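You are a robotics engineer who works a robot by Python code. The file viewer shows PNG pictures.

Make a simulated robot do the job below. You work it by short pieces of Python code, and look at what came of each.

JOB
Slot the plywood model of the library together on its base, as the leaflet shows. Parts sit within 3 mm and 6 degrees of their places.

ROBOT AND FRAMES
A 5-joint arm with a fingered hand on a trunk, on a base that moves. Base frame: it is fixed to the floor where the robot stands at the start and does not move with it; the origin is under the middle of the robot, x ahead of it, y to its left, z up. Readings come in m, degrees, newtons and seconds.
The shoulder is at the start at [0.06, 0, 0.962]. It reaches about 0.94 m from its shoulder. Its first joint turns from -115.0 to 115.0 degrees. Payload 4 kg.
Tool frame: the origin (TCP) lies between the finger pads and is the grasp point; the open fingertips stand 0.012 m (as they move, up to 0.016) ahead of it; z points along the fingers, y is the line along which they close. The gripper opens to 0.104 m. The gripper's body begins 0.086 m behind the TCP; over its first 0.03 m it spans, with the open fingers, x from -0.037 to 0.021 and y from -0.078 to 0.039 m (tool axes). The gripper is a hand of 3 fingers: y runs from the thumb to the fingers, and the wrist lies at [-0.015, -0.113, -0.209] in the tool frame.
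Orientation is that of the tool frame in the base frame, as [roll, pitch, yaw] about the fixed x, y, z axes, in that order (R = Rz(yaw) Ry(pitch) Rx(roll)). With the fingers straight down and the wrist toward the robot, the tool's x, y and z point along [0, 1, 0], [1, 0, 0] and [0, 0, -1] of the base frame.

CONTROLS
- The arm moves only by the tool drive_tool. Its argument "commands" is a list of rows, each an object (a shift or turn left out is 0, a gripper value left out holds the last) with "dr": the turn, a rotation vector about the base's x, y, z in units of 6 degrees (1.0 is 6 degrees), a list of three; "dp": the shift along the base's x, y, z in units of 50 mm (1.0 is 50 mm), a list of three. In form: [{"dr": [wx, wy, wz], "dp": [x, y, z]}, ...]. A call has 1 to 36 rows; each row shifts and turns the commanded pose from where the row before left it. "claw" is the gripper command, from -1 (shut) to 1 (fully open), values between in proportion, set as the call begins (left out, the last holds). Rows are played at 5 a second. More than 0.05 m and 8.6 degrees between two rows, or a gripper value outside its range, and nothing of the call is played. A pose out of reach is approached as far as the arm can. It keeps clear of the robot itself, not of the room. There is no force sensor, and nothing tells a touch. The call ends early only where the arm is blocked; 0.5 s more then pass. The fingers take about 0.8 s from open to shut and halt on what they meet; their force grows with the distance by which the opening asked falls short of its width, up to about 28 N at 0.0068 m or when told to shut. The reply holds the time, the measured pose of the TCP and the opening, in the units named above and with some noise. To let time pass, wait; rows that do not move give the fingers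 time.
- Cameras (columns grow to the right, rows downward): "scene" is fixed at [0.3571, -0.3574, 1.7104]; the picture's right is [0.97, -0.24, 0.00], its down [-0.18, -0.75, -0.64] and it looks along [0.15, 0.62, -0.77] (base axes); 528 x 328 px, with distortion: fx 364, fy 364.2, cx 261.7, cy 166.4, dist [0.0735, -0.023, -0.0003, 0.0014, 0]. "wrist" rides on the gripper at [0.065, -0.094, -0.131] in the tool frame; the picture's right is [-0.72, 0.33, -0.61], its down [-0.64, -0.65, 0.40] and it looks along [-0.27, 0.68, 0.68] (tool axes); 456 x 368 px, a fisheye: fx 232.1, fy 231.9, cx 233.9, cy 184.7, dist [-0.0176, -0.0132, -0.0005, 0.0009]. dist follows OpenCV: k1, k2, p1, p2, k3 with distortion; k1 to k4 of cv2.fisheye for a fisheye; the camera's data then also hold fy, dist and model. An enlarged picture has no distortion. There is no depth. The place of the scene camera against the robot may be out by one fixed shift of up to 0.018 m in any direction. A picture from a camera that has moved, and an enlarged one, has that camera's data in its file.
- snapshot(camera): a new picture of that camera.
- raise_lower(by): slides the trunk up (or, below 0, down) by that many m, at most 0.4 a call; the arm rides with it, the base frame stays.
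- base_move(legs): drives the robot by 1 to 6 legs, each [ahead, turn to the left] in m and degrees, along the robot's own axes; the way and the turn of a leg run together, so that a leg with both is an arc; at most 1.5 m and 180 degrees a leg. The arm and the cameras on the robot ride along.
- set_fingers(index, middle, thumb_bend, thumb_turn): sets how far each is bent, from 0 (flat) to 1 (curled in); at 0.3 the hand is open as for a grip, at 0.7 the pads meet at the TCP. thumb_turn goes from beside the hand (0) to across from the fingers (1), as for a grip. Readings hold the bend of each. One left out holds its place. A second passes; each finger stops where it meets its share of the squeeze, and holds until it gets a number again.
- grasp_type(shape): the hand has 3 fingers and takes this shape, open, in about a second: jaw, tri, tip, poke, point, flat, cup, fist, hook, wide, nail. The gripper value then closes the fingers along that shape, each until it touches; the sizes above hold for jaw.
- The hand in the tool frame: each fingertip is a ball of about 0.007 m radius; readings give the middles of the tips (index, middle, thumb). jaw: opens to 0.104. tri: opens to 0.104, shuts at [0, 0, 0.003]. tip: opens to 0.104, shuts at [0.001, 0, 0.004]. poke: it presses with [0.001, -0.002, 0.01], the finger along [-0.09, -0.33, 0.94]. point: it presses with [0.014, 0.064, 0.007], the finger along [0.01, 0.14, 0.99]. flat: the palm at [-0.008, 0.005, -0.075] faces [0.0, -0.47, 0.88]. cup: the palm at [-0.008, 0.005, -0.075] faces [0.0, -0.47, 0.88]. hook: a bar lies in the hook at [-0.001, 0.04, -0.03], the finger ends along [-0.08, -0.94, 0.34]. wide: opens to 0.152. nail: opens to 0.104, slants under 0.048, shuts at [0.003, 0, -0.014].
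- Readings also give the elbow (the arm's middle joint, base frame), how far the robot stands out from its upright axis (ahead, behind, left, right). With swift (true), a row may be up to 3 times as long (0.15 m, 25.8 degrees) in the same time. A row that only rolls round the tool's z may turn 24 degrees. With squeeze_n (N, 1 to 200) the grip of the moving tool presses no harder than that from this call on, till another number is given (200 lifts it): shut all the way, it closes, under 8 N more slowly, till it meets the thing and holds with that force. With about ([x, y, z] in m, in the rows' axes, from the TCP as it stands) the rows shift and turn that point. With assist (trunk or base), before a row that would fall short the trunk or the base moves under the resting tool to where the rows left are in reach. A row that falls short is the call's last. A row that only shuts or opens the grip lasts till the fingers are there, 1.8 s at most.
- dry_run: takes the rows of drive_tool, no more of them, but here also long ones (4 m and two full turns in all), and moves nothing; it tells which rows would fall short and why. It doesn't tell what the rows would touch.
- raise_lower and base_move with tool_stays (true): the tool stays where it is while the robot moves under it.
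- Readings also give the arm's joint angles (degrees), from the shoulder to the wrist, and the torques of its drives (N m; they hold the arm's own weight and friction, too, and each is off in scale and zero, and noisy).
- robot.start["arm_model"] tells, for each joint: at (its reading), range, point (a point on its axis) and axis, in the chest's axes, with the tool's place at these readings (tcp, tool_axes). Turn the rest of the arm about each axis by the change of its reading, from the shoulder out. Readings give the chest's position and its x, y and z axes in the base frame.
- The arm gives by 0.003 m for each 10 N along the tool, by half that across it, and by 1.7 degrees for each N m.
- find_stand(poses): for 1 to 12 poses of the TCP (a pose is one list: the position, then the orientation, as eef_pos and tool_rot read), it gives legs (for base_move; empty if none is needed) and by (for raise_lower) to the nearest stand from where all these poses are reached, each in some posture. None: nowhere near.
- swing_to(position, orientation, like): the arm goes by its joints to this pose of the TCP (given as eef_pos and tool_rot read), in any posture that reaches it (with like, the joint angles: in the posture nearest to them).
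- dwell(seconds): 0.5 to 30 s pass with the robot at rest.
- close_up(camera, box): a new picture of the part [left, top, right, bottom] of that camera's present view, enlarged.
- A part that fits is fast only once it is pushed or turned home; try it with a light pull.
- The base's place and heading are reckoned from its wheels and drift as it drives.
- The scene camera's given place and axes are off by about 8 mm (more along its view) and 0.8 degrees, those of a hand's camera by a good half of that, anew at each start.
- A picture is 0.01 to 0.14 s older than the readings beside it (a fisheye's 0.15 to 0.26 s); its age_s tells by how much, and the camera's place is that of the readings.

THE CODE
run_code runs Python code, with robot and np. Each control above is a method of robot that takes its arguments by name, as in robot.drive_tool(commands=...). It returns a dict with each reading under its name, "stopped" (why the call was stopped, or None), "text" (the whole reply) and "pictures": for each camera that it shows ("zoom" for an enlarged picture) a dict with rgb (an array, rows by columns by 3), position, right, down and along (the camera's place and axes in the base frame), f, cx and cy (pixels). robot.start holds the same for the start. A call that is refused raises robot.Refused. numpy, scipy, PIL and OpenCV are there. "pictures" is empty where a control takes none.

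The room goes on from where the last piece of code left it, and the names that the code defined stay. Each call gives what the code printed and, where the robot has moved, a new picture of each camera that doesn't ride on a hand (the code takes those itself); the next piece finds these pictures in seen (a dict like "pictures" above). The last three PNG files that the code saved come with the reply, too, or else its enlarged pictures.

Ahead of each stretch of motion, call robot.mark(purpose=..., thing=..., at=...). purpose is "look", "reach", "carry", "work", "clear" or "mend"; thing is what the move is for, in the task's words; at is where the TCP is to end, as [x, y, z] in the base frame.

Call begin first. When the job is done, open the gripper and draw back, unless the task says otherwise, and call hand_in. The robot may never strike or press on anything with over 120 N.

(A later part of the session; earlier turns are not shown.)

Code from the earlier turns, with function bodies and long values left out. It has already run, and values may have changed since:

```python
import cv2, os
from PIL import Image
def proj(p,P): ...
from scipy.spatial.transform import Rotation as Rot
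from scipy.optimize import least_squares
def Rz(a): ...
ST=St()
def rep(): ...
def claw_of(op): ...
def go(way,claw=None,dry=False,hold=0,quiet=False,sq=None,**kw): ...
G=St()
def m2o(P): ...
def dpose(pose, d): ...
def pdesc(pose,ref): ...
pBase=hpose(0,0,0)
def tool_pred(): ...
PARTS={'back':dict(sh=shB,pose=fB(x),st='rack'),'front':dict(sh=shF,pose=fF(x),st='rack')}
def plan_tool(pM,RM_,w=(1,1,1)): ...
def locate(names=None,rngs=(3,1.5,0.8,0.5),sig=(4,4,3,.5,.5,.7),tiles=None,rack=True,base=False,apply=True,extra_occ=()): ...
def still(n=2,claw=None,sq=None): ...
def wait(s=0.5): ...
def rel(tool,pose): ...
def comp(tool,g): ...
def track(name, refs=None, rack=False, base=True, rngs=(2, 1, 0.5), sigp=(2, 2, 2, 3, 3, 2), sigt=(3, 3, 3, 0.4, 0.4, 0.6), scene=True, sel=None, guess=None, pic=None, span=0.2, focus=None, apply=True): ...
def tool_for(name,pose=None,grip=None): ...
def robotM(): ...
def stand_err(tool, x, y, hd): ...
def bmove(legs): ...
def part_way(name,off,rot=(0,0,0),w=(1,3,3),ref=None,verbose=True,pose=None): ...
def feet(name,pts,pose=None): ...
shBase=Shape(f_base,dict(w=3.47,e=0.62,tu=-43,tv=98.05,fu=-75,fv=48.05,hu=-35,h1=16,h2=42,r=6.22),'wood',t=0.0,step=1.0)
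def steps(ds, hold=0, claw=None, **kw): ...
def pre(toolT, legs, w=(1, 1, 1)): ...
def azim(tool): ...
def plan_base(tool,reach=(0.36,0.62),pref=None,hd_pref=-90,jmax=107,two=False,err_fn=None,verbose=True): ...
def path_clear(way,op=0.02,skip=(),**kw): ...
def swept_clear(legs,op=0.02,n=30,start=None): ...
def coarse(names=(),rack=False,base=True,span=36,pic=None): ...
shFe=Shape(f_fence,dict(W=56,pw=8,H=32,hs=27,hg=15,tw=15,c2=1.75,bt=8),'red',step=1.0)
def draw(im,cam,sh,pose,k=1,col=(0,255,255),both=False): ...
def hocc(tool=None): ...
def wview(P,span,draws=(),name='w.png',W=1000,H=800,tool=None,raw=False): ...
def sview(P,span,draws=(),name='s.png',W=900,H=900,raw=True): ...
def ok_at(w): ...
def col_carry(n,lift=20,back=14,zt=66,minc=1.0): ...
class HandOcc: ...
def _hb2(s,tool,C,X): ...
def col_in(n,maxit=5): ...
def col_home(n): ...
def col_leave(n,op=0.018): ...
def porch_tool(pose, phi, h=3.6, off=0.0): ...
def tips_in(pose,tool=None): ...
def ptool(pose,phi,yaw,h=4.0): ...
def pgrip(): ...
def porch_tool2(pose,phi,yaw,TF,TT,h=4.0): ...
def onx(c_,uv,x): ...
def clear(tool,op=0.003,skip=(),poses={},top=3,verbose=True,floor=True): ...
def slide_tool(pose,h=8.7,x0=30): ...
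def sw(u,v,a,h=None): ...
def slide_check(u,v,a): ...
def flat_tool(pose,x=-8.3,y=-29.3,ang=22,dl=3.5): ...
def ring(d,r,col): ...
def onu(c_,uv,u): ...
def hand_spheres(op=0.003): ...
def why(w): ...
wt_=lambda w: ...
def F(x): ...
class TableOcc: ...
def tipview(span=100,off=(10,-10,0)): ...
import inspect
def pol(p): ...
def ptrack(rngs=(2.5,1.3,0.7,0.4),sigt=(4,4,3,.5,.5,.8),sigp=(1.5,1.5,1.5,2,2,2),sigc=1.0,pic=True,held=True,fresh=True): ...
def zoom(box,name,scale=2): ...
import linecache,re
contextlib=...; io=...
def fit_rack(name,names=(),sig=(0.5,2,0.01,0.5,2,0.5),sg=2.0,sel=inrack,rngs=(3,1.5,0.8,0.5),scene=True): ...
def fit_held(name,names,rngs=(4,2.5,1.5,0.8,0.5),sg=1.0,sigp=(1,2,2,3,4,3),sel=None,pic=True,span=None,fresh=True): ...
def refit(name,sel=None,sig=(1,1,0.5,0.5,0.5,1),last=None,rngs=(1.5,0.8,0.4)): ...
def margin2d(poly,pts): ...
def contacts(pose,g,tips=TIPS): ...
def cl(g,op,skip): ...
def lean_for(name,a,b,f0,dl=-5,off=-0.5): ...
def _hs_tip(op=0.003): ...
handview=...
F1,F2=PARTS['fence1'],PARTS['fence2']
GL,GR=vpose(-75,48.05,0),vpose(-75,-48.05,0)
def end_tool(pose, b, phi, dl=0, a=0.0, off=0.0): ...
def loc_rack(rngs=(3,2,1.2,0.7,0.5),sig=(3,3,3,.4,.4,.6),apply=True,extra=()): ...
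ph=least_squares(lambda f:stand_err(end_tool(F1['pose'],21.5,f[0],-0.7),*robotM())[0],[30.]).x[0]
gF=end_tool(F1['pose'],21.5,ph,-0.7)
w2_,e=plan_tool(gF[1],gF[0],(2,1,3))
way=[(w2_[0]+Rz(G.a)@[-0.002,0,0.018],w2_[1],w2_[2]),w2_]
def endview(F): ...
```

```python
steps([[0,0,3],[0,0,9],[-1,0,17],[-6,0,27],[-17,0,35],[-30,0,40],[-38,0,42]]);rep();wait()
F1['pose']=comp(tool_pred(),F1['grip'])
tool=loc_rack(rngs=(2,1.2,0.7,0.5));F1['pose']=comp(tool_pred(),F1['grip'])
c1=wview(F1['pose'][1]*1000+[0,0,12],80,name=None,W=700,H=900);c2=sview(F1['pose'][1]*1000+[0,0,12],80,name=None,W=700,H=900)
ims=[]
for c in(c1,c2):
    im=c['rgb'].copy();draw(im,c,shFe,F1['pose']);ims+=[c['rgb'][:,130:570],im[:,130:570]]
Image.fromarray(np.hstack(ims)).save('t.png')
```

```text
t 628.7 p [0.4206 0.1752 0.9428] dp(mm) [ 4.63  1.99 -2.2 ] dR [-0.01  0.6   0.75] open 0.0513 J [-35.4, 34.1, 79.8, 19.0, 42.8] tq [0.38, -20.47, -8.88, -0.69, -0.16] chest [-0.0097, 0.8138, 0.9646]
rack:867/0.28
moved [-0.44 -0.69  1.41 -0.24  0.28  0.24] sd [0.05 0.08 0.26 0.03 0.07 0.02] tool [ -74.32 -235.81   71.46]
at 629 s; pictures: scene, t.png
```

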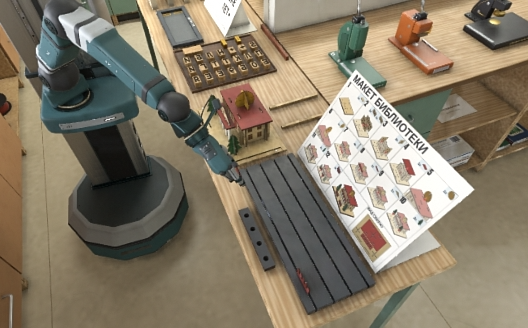

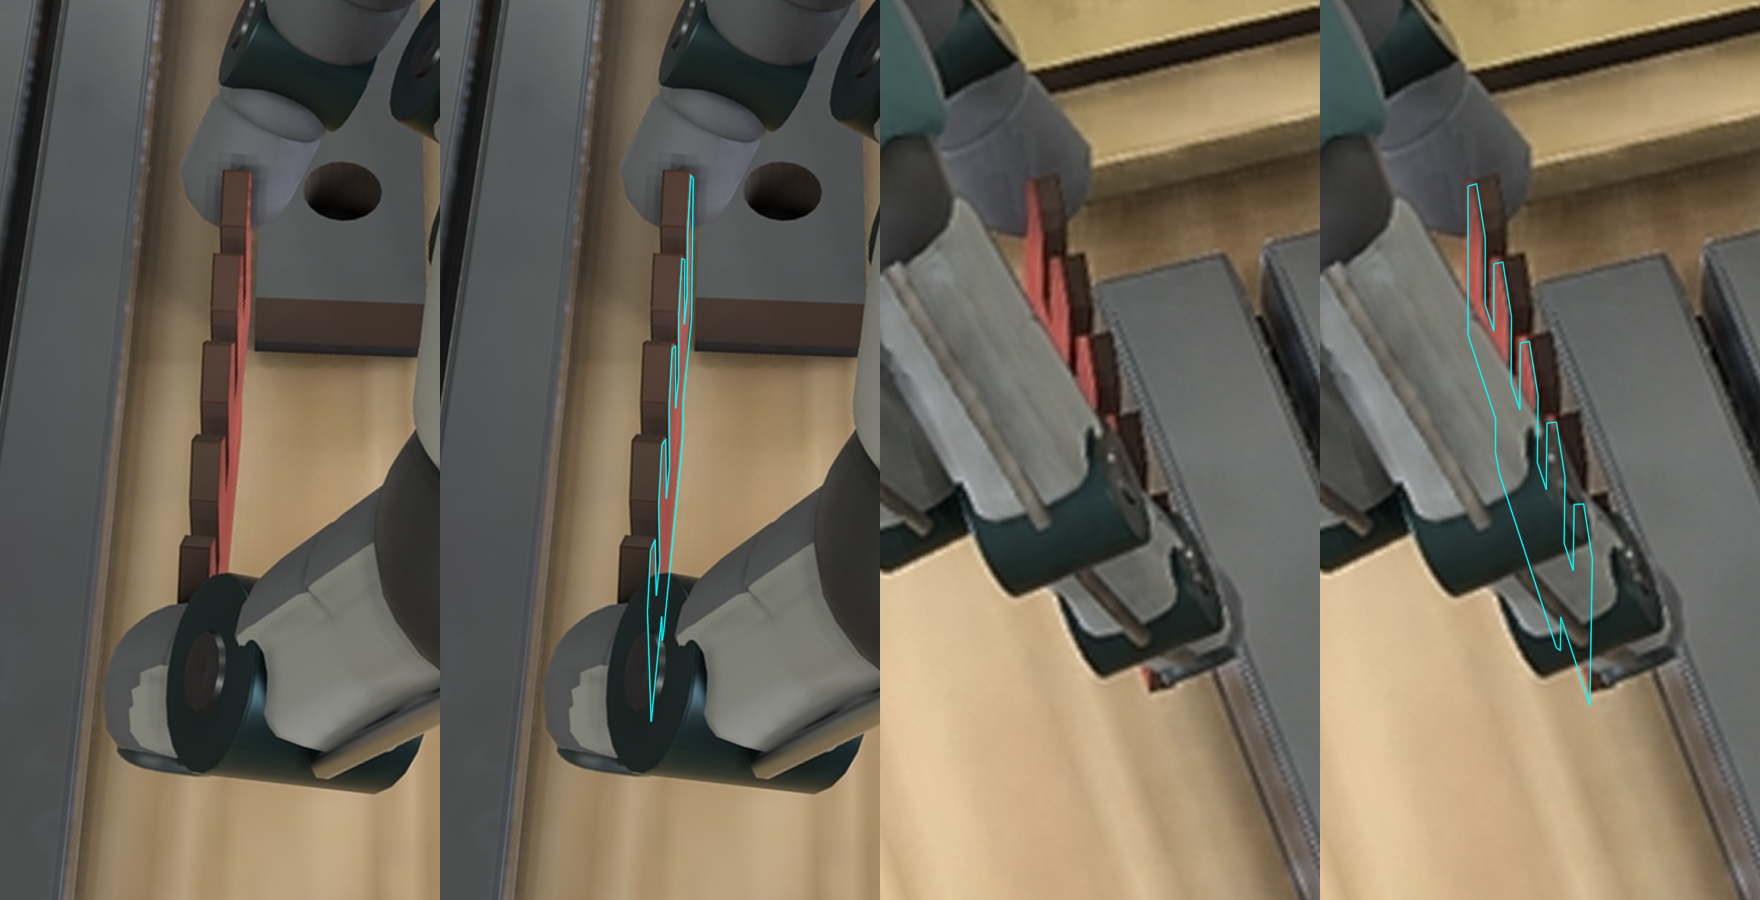

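```python
shFe.par.update(H=31.1,hs=26.1,hg=14.1);shFe.build()
F1['grip']=comp(F1['grip'],(np.eye(3),np.array([0,0.0009,0])));F2['pose']=comp(F2['pose'],(np.eye(3),np.array([0,0.0006,0])))
def fence_edges():
    p=shFe.par;E=[]
    def seg(a,b,n,kind):
        for t in np.linspace(0.2,0.8,n):E.append((np.array(a)+(np.array(b)-np.array(a))*t,np.array(b,float)-np.array(a),kind))
    for a in(-24,-12,0,12,24):
        for z in(-1.5,1.5):
            for s in(-1,1):seg((a+4*s,p['hs'],z),(a,p['H'],z),3,'slope%+d%+d'%(s,np.sign(z)))
        for s in(-1,1):seg((a+4*s,p['hs'],-1.5),(a+4*s,p['hs'],1.5),3,'sh%+d'%s)
        seg((a,p['H'],-1.5),(a,p['H'],1.5),3,'apex')
    seg((-15.5,-8,-1.5),(15.5,-8,-1.5),14,'tab')
    for s in(-1,1):seg((s*18,0,-1.5),(s*28,0,-1.5),4,'foot%+d'%s)
    return np.array([e[0] for e in E])/1000,np.array([e[1]/np.linalg.norm(e[1]) for e in E]),np.array([e[2] for e in E])
def ffit(F,sig=(0.7,1,0.7,1,2,1),rngs=(1.2,0.7,0.4),scene=True,pic=True,use=None,span=80):
    tool=tool_pred();p0=comp(tool,F['grip']) if F['st']=='held' else F['pose'];X,D,K=fence_edges();c0=p0[1]+p0[0]@[0,0.021,0]
    def pp(x):
        Rr=Rot.from_rotvec(np.radians(x[3:])).as_matrix();return (Rr@p0[0],c0+Rr@(p0[1]-c0)+x[:3]/1000)
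    fc=(p0[1]+p0[0]@[0,0.012,0])*1000;cams=[wview(fc,span,name=None,W=900,H=1000)]+([sview(fc,span,name=None,W=900,H=1000)] if scene else [])
    sets=[np.array([k.startswith('slope') or k in('sh-1','apex','tab','foot-1') for k in K]),np.array([k.startswith('slope') or k=='sh+1' for k in K])]
    H=HandOcc(max(0.003,ST.r['opening']),pad=1.5);x=np.zeros(6);Gs=[cv2.GaussianBlur(c['rgb'].astype(np.float32),(0,0),s_) for c,s_ in zip(cams,(1.0,1.6))]
    for rg in rngs:
        ps=pp(x);W_=X@ps[0].T+ps[1];M_=[]
        for c,Gi,sel in zip(cams,Gs,sets):
            ok=sel&~H.blocks(tool,c['position'],W_)&(W_[:,2]>0.0005);uv=proj(c,W_);d=proj(c,W_+D@ps[0].T*1e-4)-uv;d/=np.linalg.norm(d,axis=1,keepdims=True);n=np.c_[-d[:,1],d[:,0]]
            ppm=c['f']/np.linalg.norm(W_.mean(0)-c['position'])/1000;ts=np.arange(-rg*ppm,rg*ppm+.01,0.25);m=[]
            for i in np.where(ok)[0]:
                Q=(uv[i]+ts[:,None]*n[i]).astype(np.float32);f=lambda Q:cv2.remap(Gi,Q[None,:,0],Q[None,:,1],cv2.INTER_LINEAR)[0]
                g=np.linalg.norm(f(Q+n[i].astype(np.float32))-f(Q-n[i].astype(np.float32)),axis=1);j=g.argmax()
                if 0<j<len(ts)-1 and g[j]>4:m.append((i,*(uv[i]+ts[j]*n[i]),*n[i],min(1,g[j]/12)))
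            M_.append((np.array(m).reshape(-1,6),ppm))
        def res(x,raw=False):
            ps=pp(x);W_=X@ps[0].T+ps[1];r=[]
            for c,(m,ppm),wg in zip(cams,M_,(1,0.35)):
                e=((proj(c,W_[m[:,0].astype(int)])-m[:,1:3])*m[:,3:5]).sum(1)/ppm if len(m) else np.zeros(0)
                r.append(e if raw else np.sign(e)*np.sqrt(np.log1p((e/0.2)**2))*m[:,5]*wg)
            return r if raw else np.concatenate(r+[x/np.array(sig)])
        s=least_squares(res,x);x=s.x
    F['pose']=pp(x);F['grip']=rel(tool,F['pose']);r=res(x,True)
    print('fence vs pred',x.round(2),'sd',np.sqrt(np.diag(np.linalg.inv(s.jac.T@s.jac))).round(2),[(len(e),round(float(np.median(np.abs(e))),2)) for e in r if len(e)],'tab pts',int((K[M_[0][0][:,0].astype(int)]=='tab').sum()),'| from goal',pdesc(F['pose'],F['goal']))
    if pic:
        ims=[]
        for c,(m,_) in zip(cams,M_):
            im=c['rgb'].copy();draw(im,c,shFe,F['pose']);draw(im,c,shBase,pBase,col=(255,0,255))
            for q in m:cv2.circle(im,(int(round(q[1])),int(round(q[2]))),1,(255,255,0),-1)
            ims+=[c['rgb'][:,230:670],im[:,230:670]]
        Image.fromarray(np.hstack(ims)).save('t.png')
ffit(F1)
```

```text
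fence vs pred [-0.01  0.18  0.81 -0.03 -0.18  0.06] sd [0.03 0.09 0.11 0.22 0.13 0.13] [(89, 0.05), (47, 0.13)] tab pts 10 | from goal [   1.84 -187.9    48.17   -0.36    0.28   -2.14]
at 629 s; pictures: t.png
```

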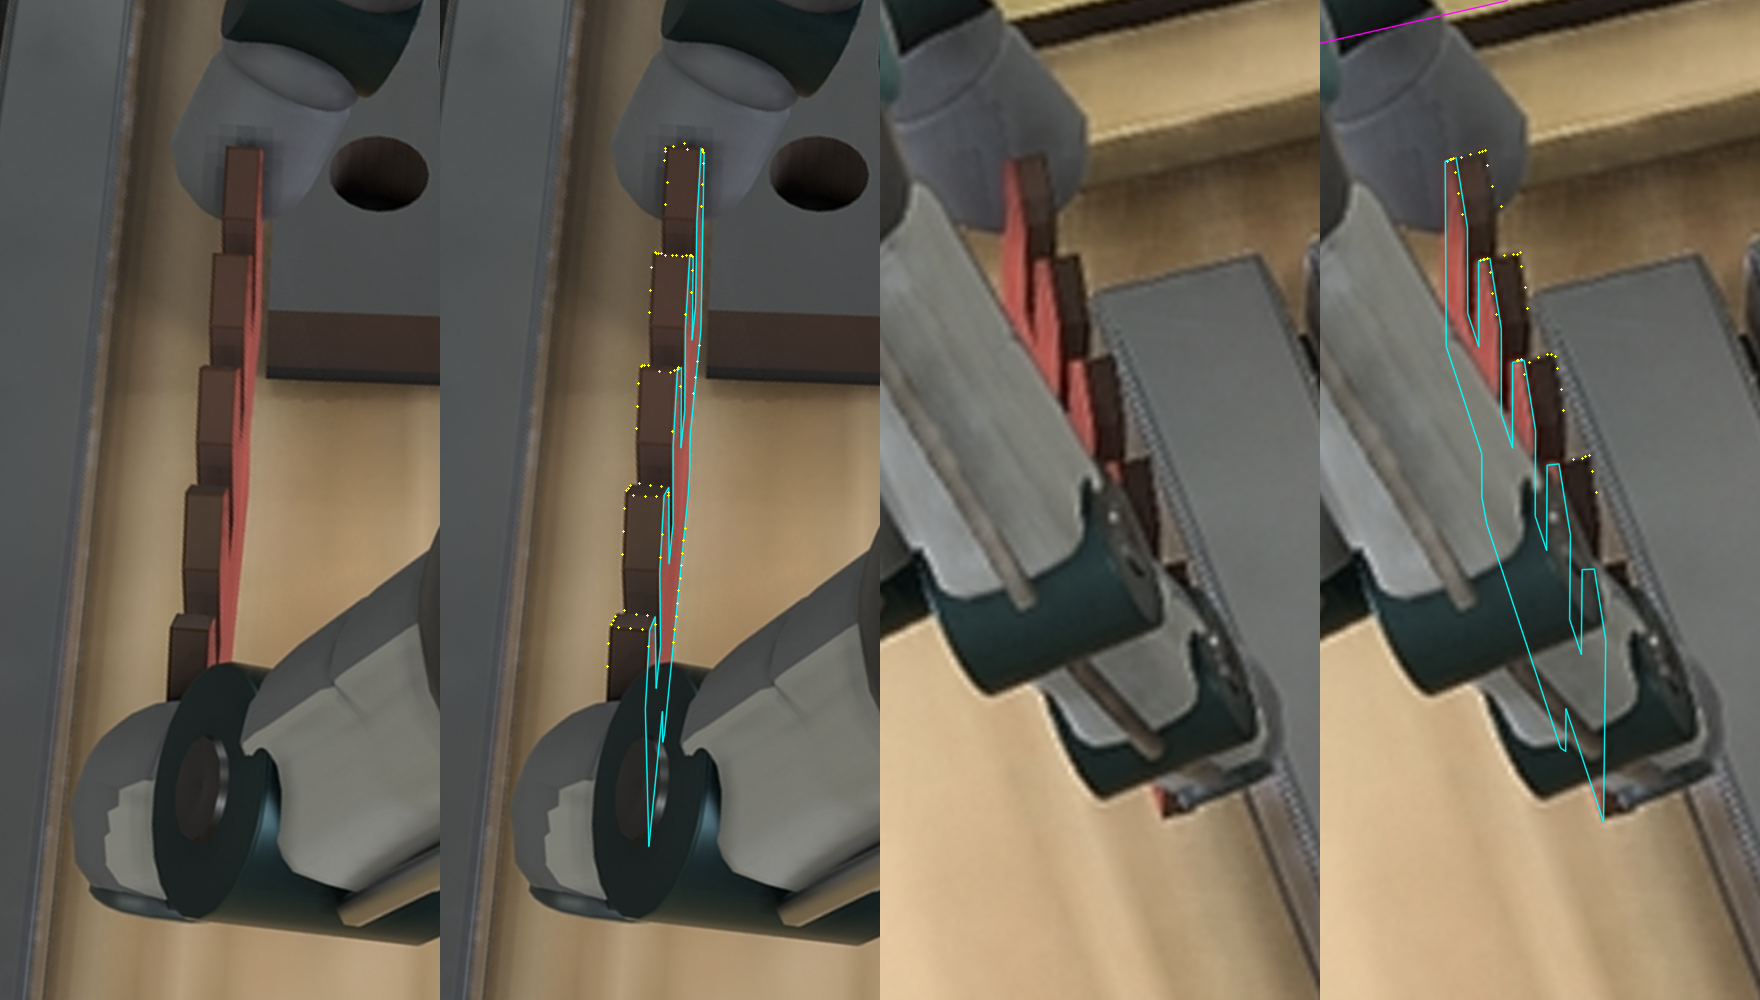

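```python
T_=tool_for('fence1');print(azim(T_));clear(T_,0.053,skip=['fence1'])
legs=plan_base(T_,reach=(0.45,0.62),pref=0.56,hd_pref=-92,jmax=99)
hov=tool_for('fence1',dpose(F1['goal'],[-28,0,42,0,0,0]));w_=pre(hov,legs)
c1=path_clear([w_],0.053);c2=swept_clear(legs,0.053,start=w_)
if min(c1,c2)>14:
    go([w_],v=0.025,quiet=True);bmove(legs)
    tool=coarse(['porch','roof'],span=18)
    ffit(F1)
    print('stand',stand_err(tool_for('fence1'),*robotM()));part_way('fence1',[0,0,10],w=(1,1.5,4))
```

```text
(np.float64(-57.40974059207807), np.float64(46.57325177972102))
  clearance [(10.3, 'treeB2', 'index0'), (12.8, 'base', 'thumb0'), (22.1, 'treeA2', 'index0')]
legs [[-0.112, 0.656]] cost 0.58 from [ -0.466   0.426 -94.425] to [ -0.458   0.538 -93.77 ] err,reach,J1 [  0.      0.489 -36.898] margins leg/table/back [0.704, 0.11, 0.195]
   arm path hand clearance (55.5, [-77.0, -232.0, 71.0]) part (64.3, 'treeB2', [-119.0, -164.0, 65.0]) largest u -77
   drive hand clearance (39.8, [-105.0, -56.0, 65.0]) part (42.3, 'treeB2', [-106.0, -64.0, 65.0]) largest u -104
base planned [ -0.458    0.5381 -93.7696] reckoned [ -0.4596   0.5362 -93.6977]
t 632.5 p [0.38   0.3592 0.9354] dp(mm) [ 4.49  1.59 -3.42] dR [0.19 0.4  0.6 ] open 0.0513 J [-35.3, 20.9, 101.8, 10.4, 42.1] tq [-0.14, -17.21, -8.16, -0.74, -0.12] chest [-0.0091, 0.9241, 0.9646]
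coarse shift [1.5 4.5 0. ] peak 7870 next 5388
porch:216/0.16 roof:275/0.16 base:222/0.17
tool moved vs prediction [ 0.65 -0.9  -2.6   0.01 -0.19  0.12] sd [0.02 0.03 0.03 0.02 0.01 0.01] 
 tool in M [-102.95  -45.95   62.67] rot [ 21.78 -23.98 -88.98]
fence vs pred [ 0.26 -0.44 -0.26  0.27  0.11 -0.7 ] sd [0.03 0.13 0.17 0.22 0.12 0.12] [(94, 0.05), (35, 0.13)] tab pts 11 | from goal [-26.75   1.59  39.12  -0.25   0.81  -1.57]
stand (np.float64(0.6506013711089906), np.float64(0.48916161291801524), np.float64(-36.53925047873355))
plan: off [0, 0, 10] orientation left over [-0.39  0.27 -0.05] th,ga 132.34 43.08
at 632 s; pictures: scene, t.png
```

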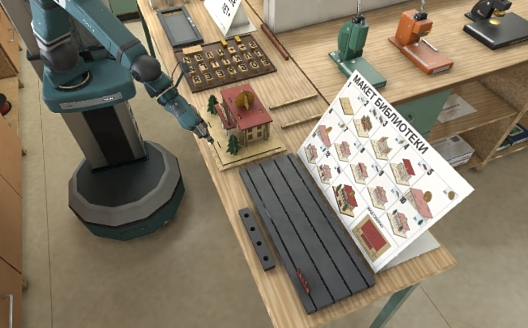

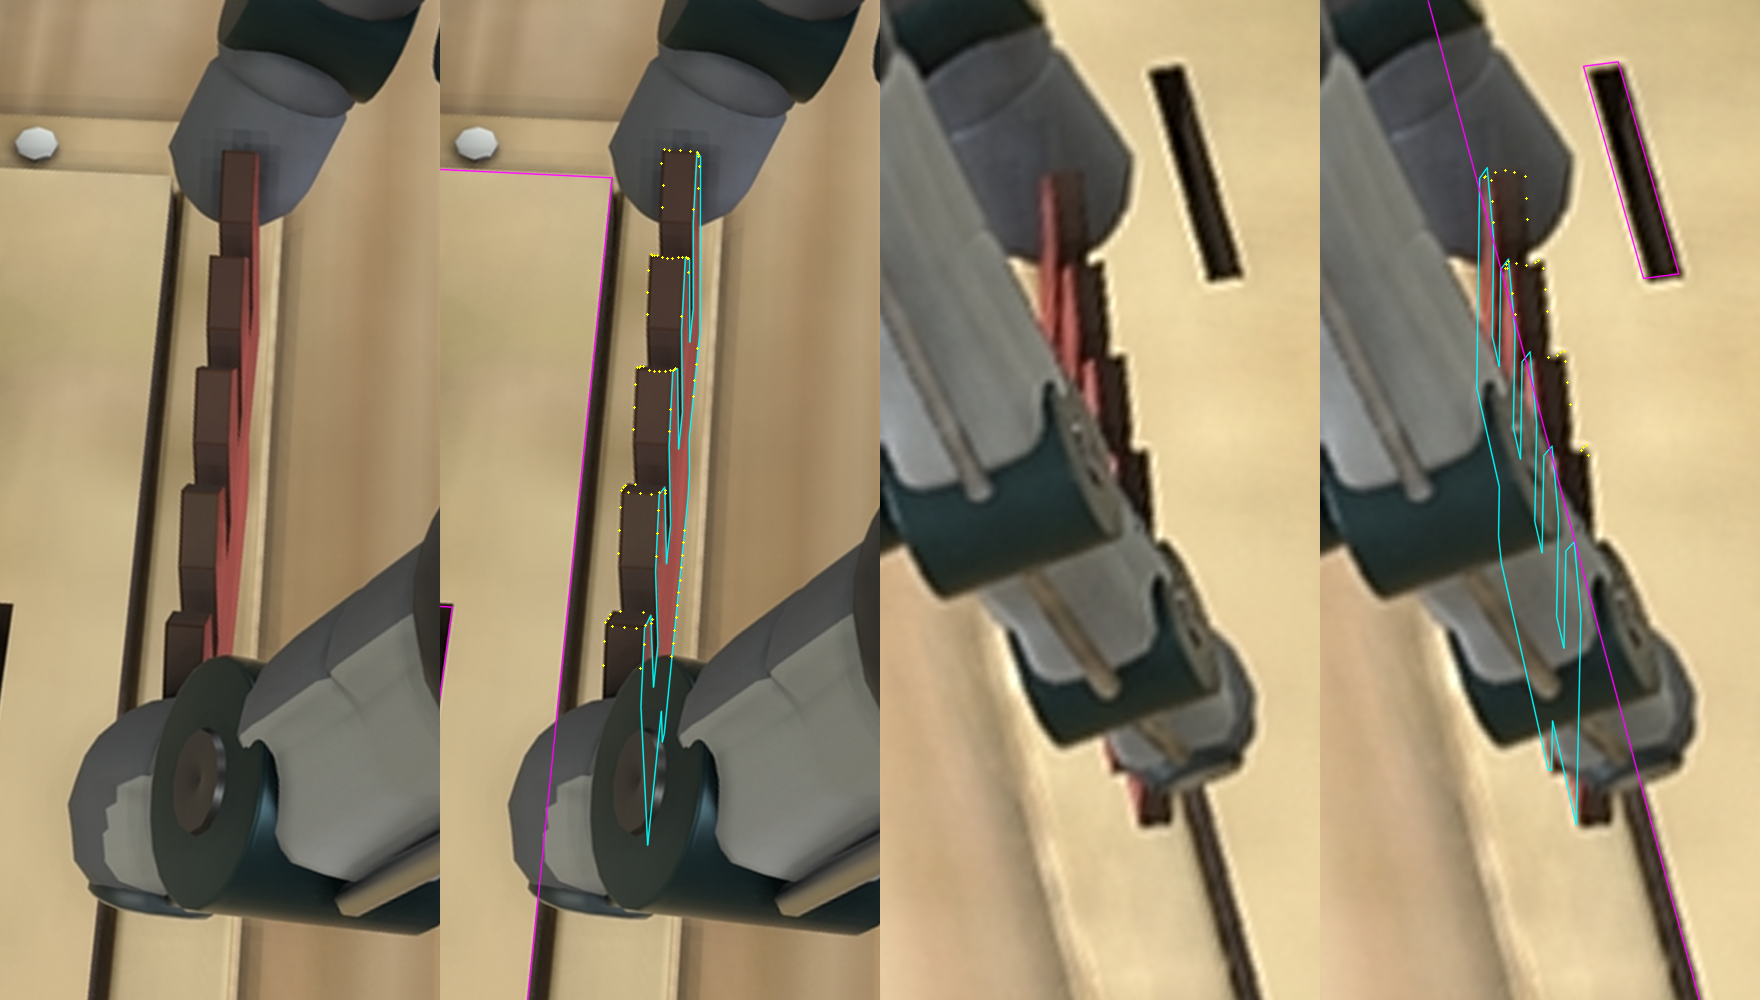

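```python
WF=(1,1.5,4);ptsF=[(-13,-8,0),(13,-8,0)]
def fmeas(name,pic=True):
    F=PARTS[name];wait();hp=[(shFe,comp(tool_pred(),F['grip']))]
    with contextlib.redirect_stdout(io.StringIO()) as f:locate(['porch','roof'],rngs=(2.5,1.3,0.7,0.4),sig=(2,2,2,.3,.3,.4),rack=False,base=True,extra_occ=hp+hocc())
    print(f.getvalue().split('\n')[0],f.getvalue().split('\n')[1][:70]);ffit(F,pic=pic,sig=(0.4,0.5,0.4,0.7,1.5,0.7));return feet(name,ptsF)
way=[part_way('fence1',[-5,0,20],w=WF,verbose=False),part_way('fence1',[0,0,11.5],w=WF)]
if path_clear(way,0.053,blend=0.008)>3:
    go(way,v=0.016,blend=0.008,quiet=True);d=fmeas('fence1')
```

```text
plan: off [0, 0, 11.5] orientation left over [-0.39  0.27 -0.05] th,ga 132.34 43.08
   arm path hand clearance (11.4, [-76.0, -47.0, 35.0]) part (21.4, 'treeB2', [-76.0, -47.0, 35.0]) largest u -76
porch:218/0.31 roof:244/0.58 base:235/0.16 tool moved vs prediction [-0.47 -0.02 -0.23  0.13 -0.09  0.16] sd [0.0
fence vs pred [-0.25  0.57  0.05 -0.73 -1.84  1.6 ] sd [0.04 0.21 0.26 0.26 0.16 0.11] [(88, 0.09), (13, 0.22)] tab pts 9 | from goal [ 0.03  0.4  11.34 -1.   -1.66  1.71]
  offsets from goal at [(-13, -8, 0), (13, -8, 0)] : [[0.65, 0.27, 11.57], [-0.12, 0.26, 11.11]]
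at 634 s; pictures: scene, t.png
```

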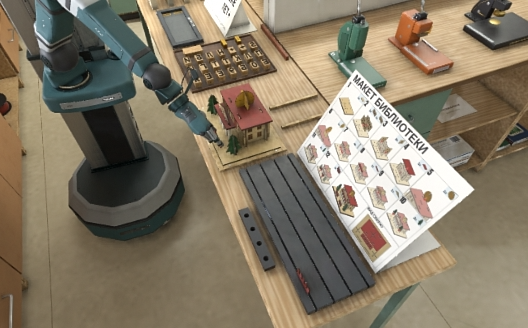

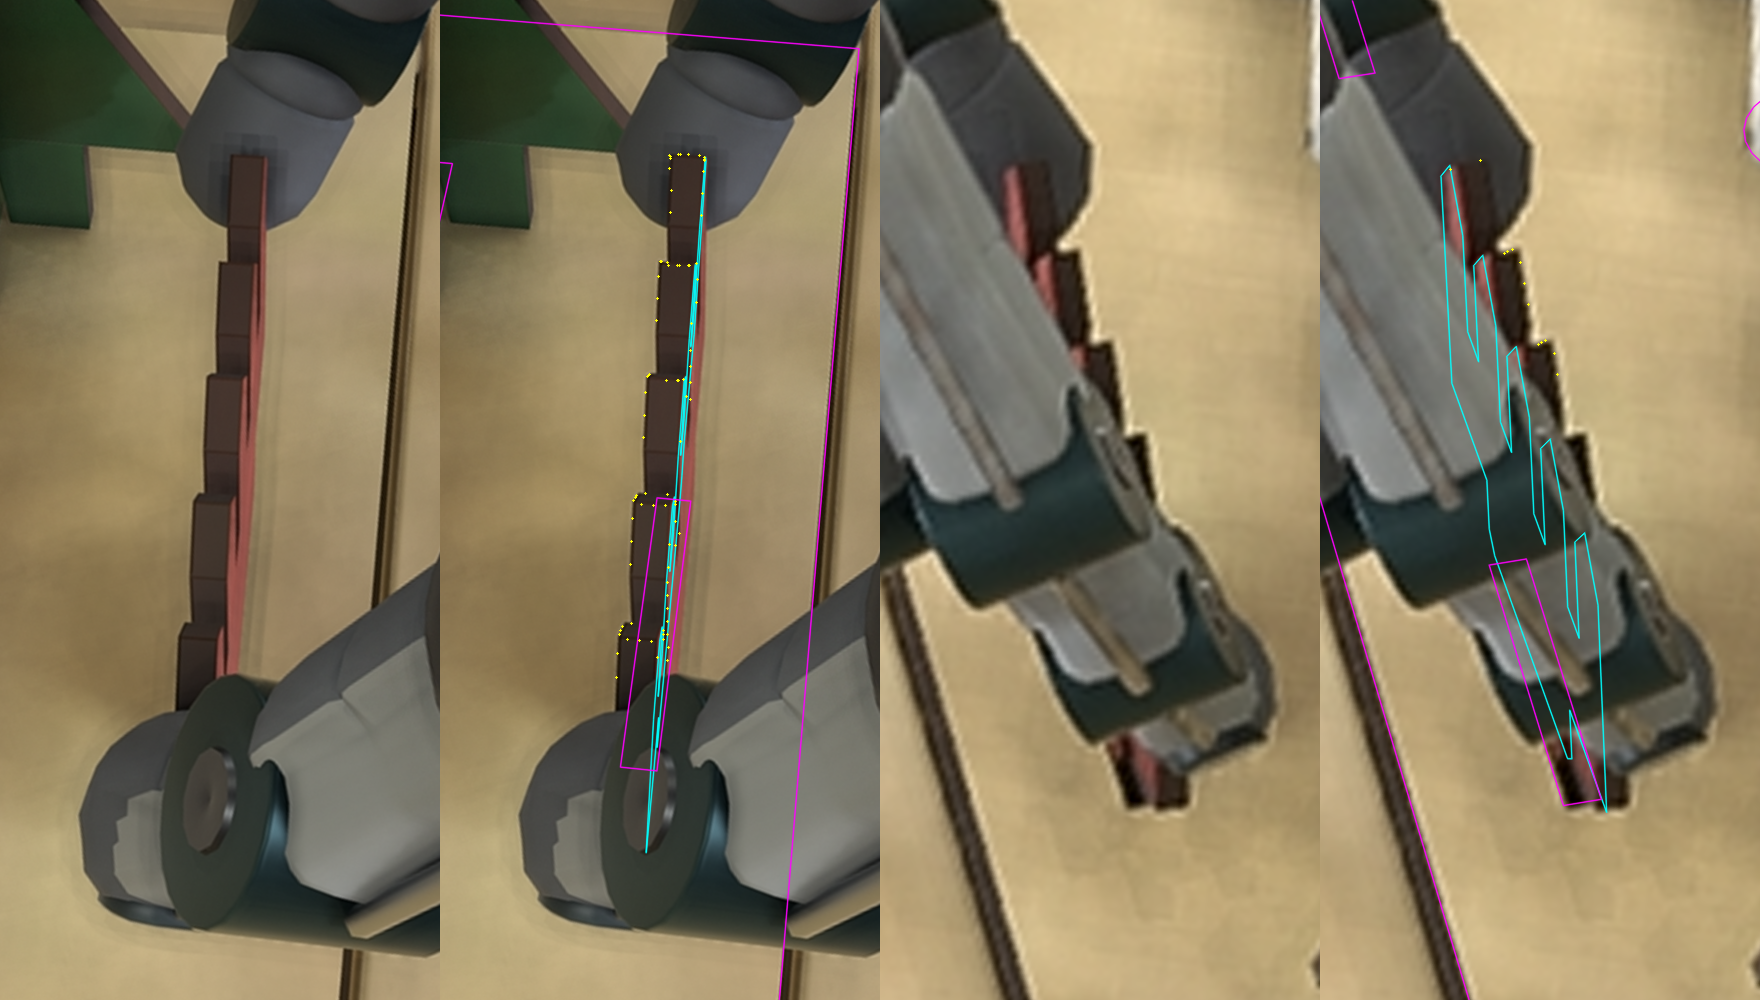

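```python
s_=inspect.getsource(ffit).replace("g=np.linalg.norm(f(Q+n[i].astype(np.float32))-f(Q-n[i].astype(np.float32)),axis=1)","dg=f(Q+n[i].astype(np.float32))-f(Q-n[i].astype(np.float32));g=np.abs(dg[:,1]) if K[i][:3] in('tab','foo') else np.abs(dg[:,0]-dg[:,1]) if K[i][:5]=='slope' and K[i][-2:]=='-1' else np.linalg.norm(dg,axis=1)")
linecache.cache['ffit2']=(len(s_),None,s_.splitlines(True),'ffit2');exec(compile(s_,'ffit2','exec'))
p0=F1['pose'];c0=p0[1]+p0[0]@[0,0.021,0];Rr=Rot.from_rotvec(np.radians([0.73,1.84,-1.6])).as_matrix();F1['grip']=rel(tool_pred(),(Rr@p0[0],c0+Rr@(p0[1]-c0)+np.array([0.25,-0.57,-0.05])/1000))
ffit(F1,sig=(0.4,0.5,0.4,0.7,1.5,0.7));d=feet('fence1',ptsF)
```

```text
fence vs pred [-0.22  0.49 -0.04 -0.81 -1.82  1.33] sd [0.04 0.23 0.29 0.27 0.15 0.12] [(92, 0.09), (14, 0.24)] tab pts 9 | from goal [ 0.05  0.29 11.24 -1.07 -1.64  1.44]
  offsets from goal at [(-13, -8, 0), (13, -8, 0)] : [[0.6, 0.15, 11.5], [-0.04, 0.14, 11.0]]
at 634 s; pictures: t.png
```

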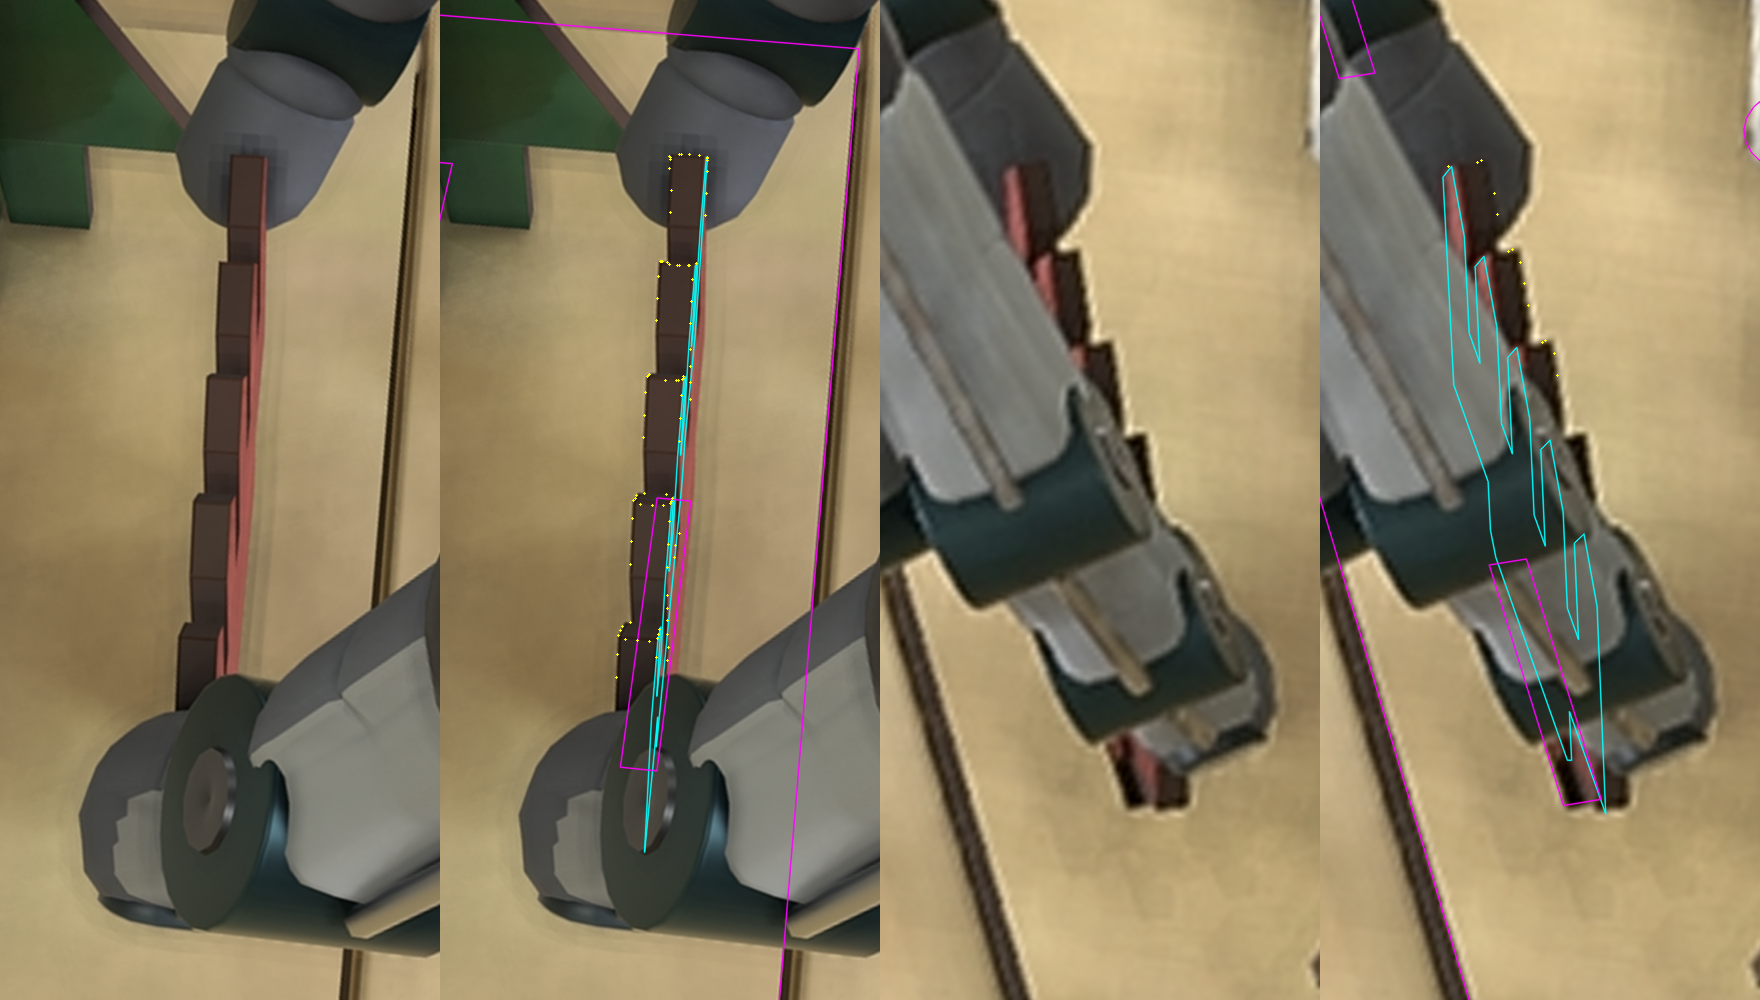

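```python
ffit(F1,sig=(0.6,0.5,0.4,0.7,3,1.5),rngs=(2.5,2,1.2,0.7,0.4));d=feet('fence1',ptsF)
```

```text
fence vs pred [ 0.02  0.08  0.09  0.07 -0.22  0.05] sd [0.04 0.21 0.26 0.26 0.17 0.12] [(91, 0.08), (14, 0.16)] tab pts 10 | from goal [ 0.16  0.4  11.34 -1.   -1.86  1.49]
  offsets from goal at [(-13, -8, 0), (13, -8, 0)] : [[0.75, 0.27, 11.58], [0.08, 0.26, 11.11]]
at 634 s; pictures: t.png
```

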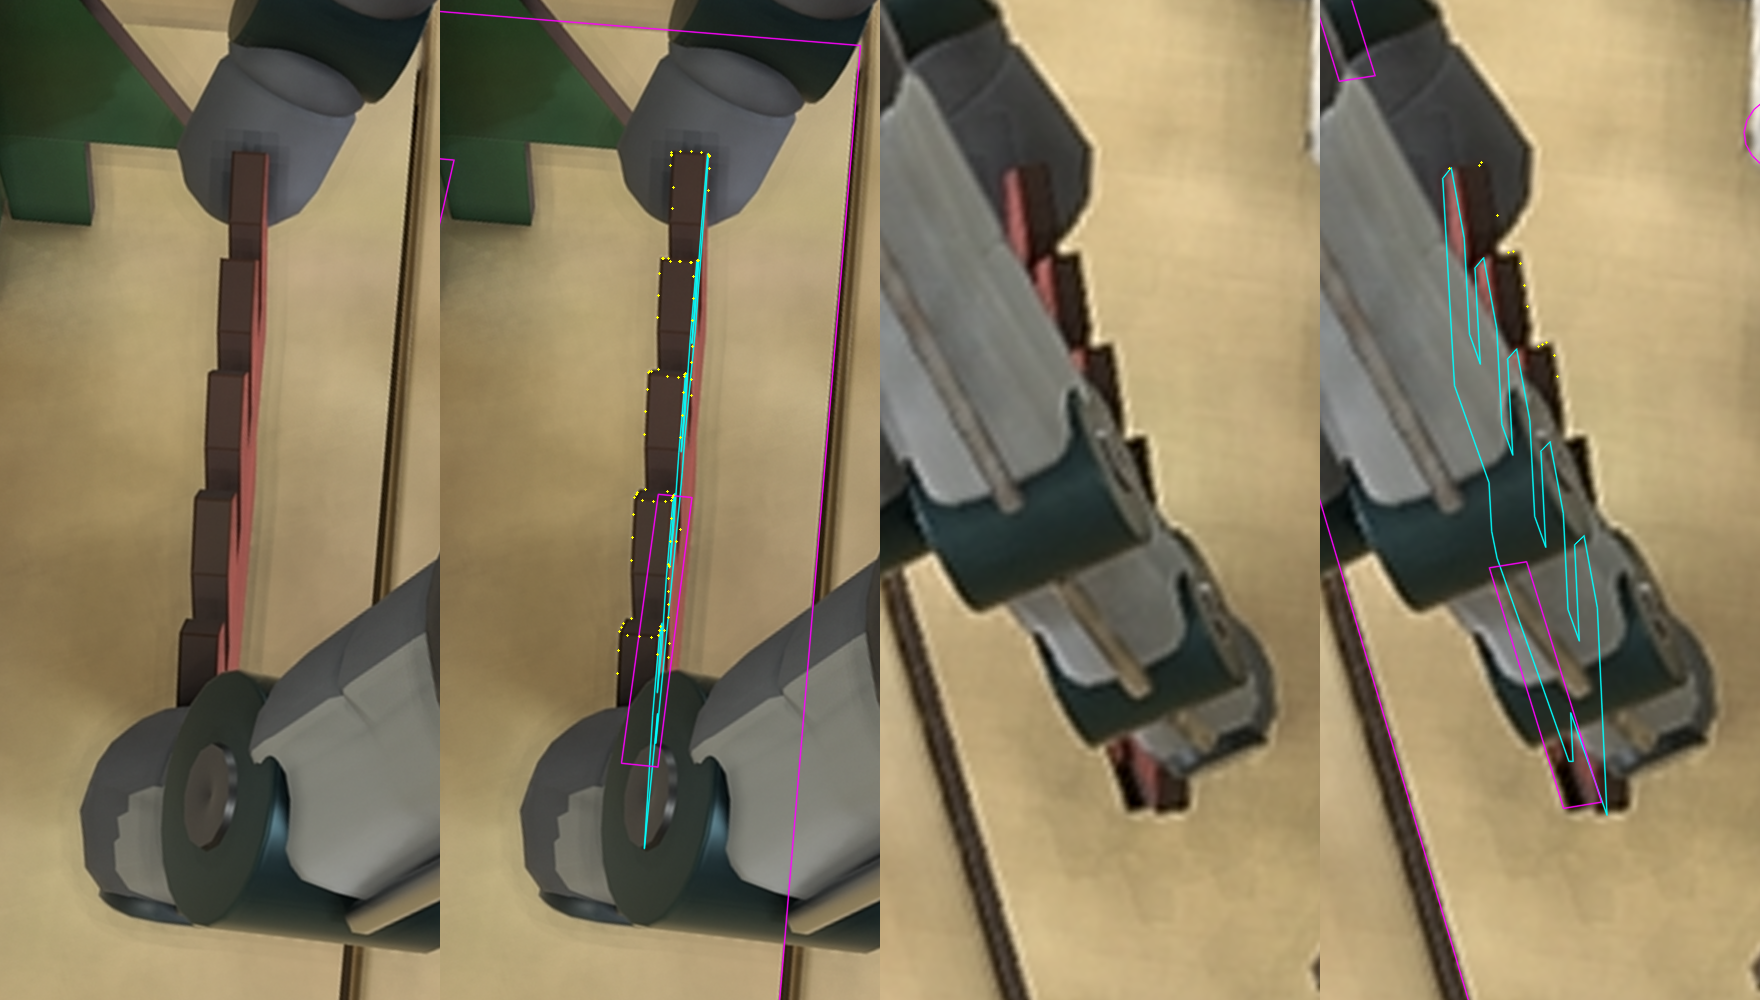

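```python
s_=inspect.getsource(ffit).replace("(e/0.2)**2))*m[:,5]*wg","(e/max(0.2,rg*0.6))**2))*max(0.2,rg*0.6)/0.2*m[:,5]*wg").replace("zip(cams,M_,(1,0.35))","zip(cams,M_,(1,0.25))")
linecache.cache['ffit3']=(len(s_),None,s_.splitlines(True),'ffit3');exec(compile(s_,'ffit3','exec'))
ffit(F1,sig=(0.6,0.5,0.4,0.7,3,1.5),rngs=(2.0,1.2,0.7,0.4));d=feet('fence1',ptsF)
```

```text
fence vs pred [-0.04  0.04  0.05  0.    0.28  0.04] sd [0.04 0.22 0.27 0.26 0.16 0.12] [(90, 0.08), (15, 0.16)] tab pts 9 | from goal [ 0.02  0.45 11.39 -0.99 -1.58  1.53]
  offsets from goal at [(-13, -8, 0), (13, -8, 0)] : [[0.58, 0.32, 11.62], [-0.11, 0.3, 11.16]]
at 634 s; pictures: t.png
```

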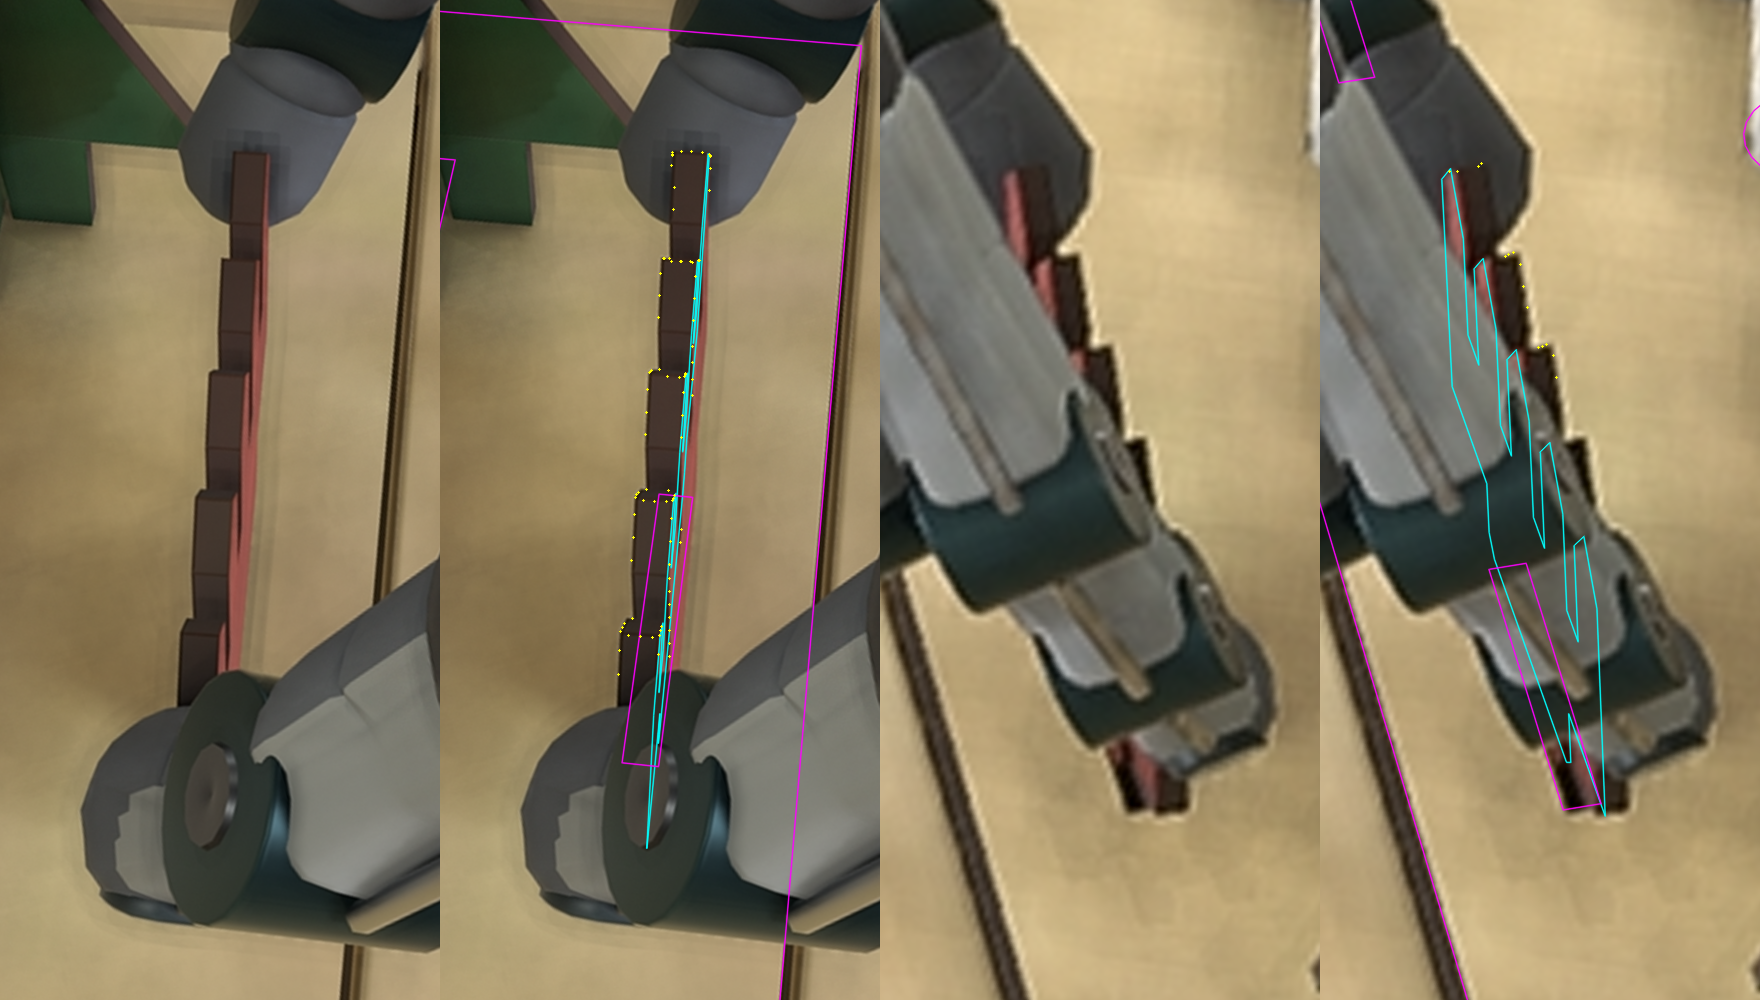

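```python
print(ffit.__code__.co_filename, track.__code__.co_filename);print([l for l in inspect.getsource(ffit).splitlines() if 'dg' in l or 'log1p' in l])
c=wview(F1['pose'][1]*1000+[0,0,4],40,name=None,W=900,H=1000);im=c['rgb'].copy();draw(im,c,shFe,F1['pose']);draw(im,c,shBase,pBase,col=(255,0,255));Image.fromarray(np.hstack([c['rgb'][:,200:700],im[:,200:700]])).save('t.png')
uv=proj(c,F1['pose'][1]+F1['pose'][0]@[0,-0.008,-0.0015])[0].round().astype(int);print(uv,c['rgb'][uv[1],uv[0]-30:uv[0]+60:4].tolist())
```

```text
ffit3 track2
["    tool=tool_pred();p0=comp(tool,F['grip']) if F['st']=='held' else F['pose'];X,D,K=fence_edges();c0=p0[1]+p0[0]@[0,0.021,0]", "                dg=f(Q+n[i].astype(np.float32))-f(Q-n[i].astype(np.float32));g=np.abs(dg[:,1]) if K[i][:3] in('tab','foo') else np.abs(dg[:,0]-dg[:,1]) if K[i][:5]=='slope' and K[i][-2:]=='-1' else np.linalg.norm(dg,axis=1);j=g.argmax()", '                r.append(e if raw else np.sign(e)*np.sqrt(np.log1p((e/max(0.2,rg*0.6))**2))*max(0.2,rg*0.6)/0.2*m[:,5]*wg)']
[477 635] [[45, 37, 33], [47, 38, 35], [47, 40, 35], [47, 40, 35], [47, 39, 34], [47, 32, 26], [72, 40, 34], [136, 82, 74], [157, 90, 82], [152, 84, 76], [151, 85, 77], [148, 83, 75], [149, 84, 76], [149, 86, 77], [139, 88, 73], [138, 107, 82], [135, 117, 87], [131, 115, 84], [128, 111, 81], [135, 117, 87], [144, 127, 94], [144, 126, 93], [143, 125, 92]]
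at 634 s; pictures: t.png
```

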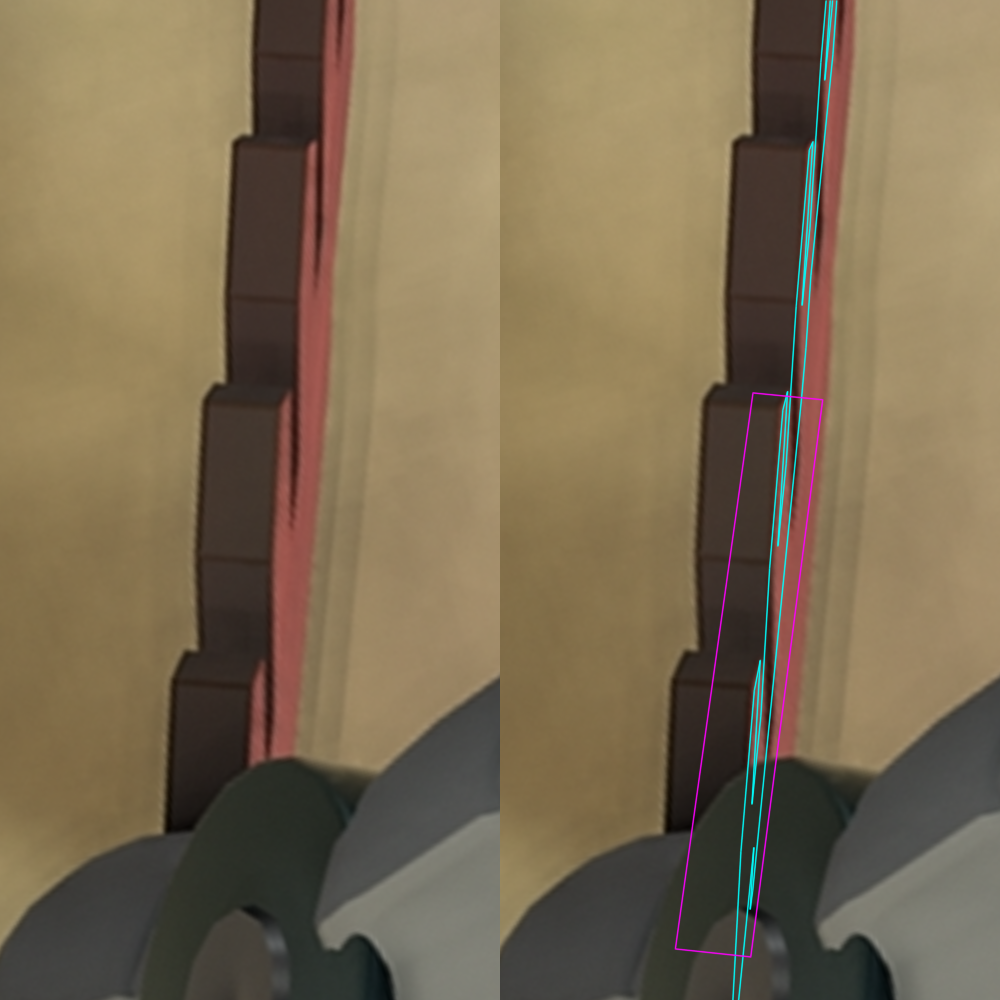

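```python
s_=inspect.getsource(ffit).replace("g=np.abs(dg[:,1]) if K[i][:3] in('tab','foo') else np.abs(dg[:,0]-dg[:,1]) if K[i][:5]=='slope' and K[i][-2:]=='-1'","sg_=np.sign(n[i]@(proj(c,W_[i]-ps[0][:,2]*1e-3)[0]-uv[i]));rd=(dg[:,0]-dg[:,1])*sg_;g=-rd if K[i][:3] in('tab','foo') else rd if K[i][:5]=='slope' and K[i][-2:]=='-1'")
linecache.cache['ffit4']=(len(s_),None,s_.splitlines(True),'ffit4');exec(compile(s_,'ffit4','exec'))
ffit(F1,sig=(0.6,0.5,0.4,0.7,3,1.5),rngs=(2.0,1.2,0.7,0.4));d=feet('fence1',ptsF)
```

```text
fence vs pred [-0.27 -0.05  0.05 -0.25  2.01  0.  ] sd [0.04 0.21 0.26 0.25 0.12 0.12] [(90, 0.04), (13, 0.14)] tab pts 10 | from goal [-0.99  0.3  11.43 -1.22  0.44  1.55]
  offsets from goal at [(-13, -8, 0), (13, -8, 0)] : [[-0.69, 0.14, 11.71], [-1.4, 0.12, 11.16]]
at 634 s; pictures: t.png
```

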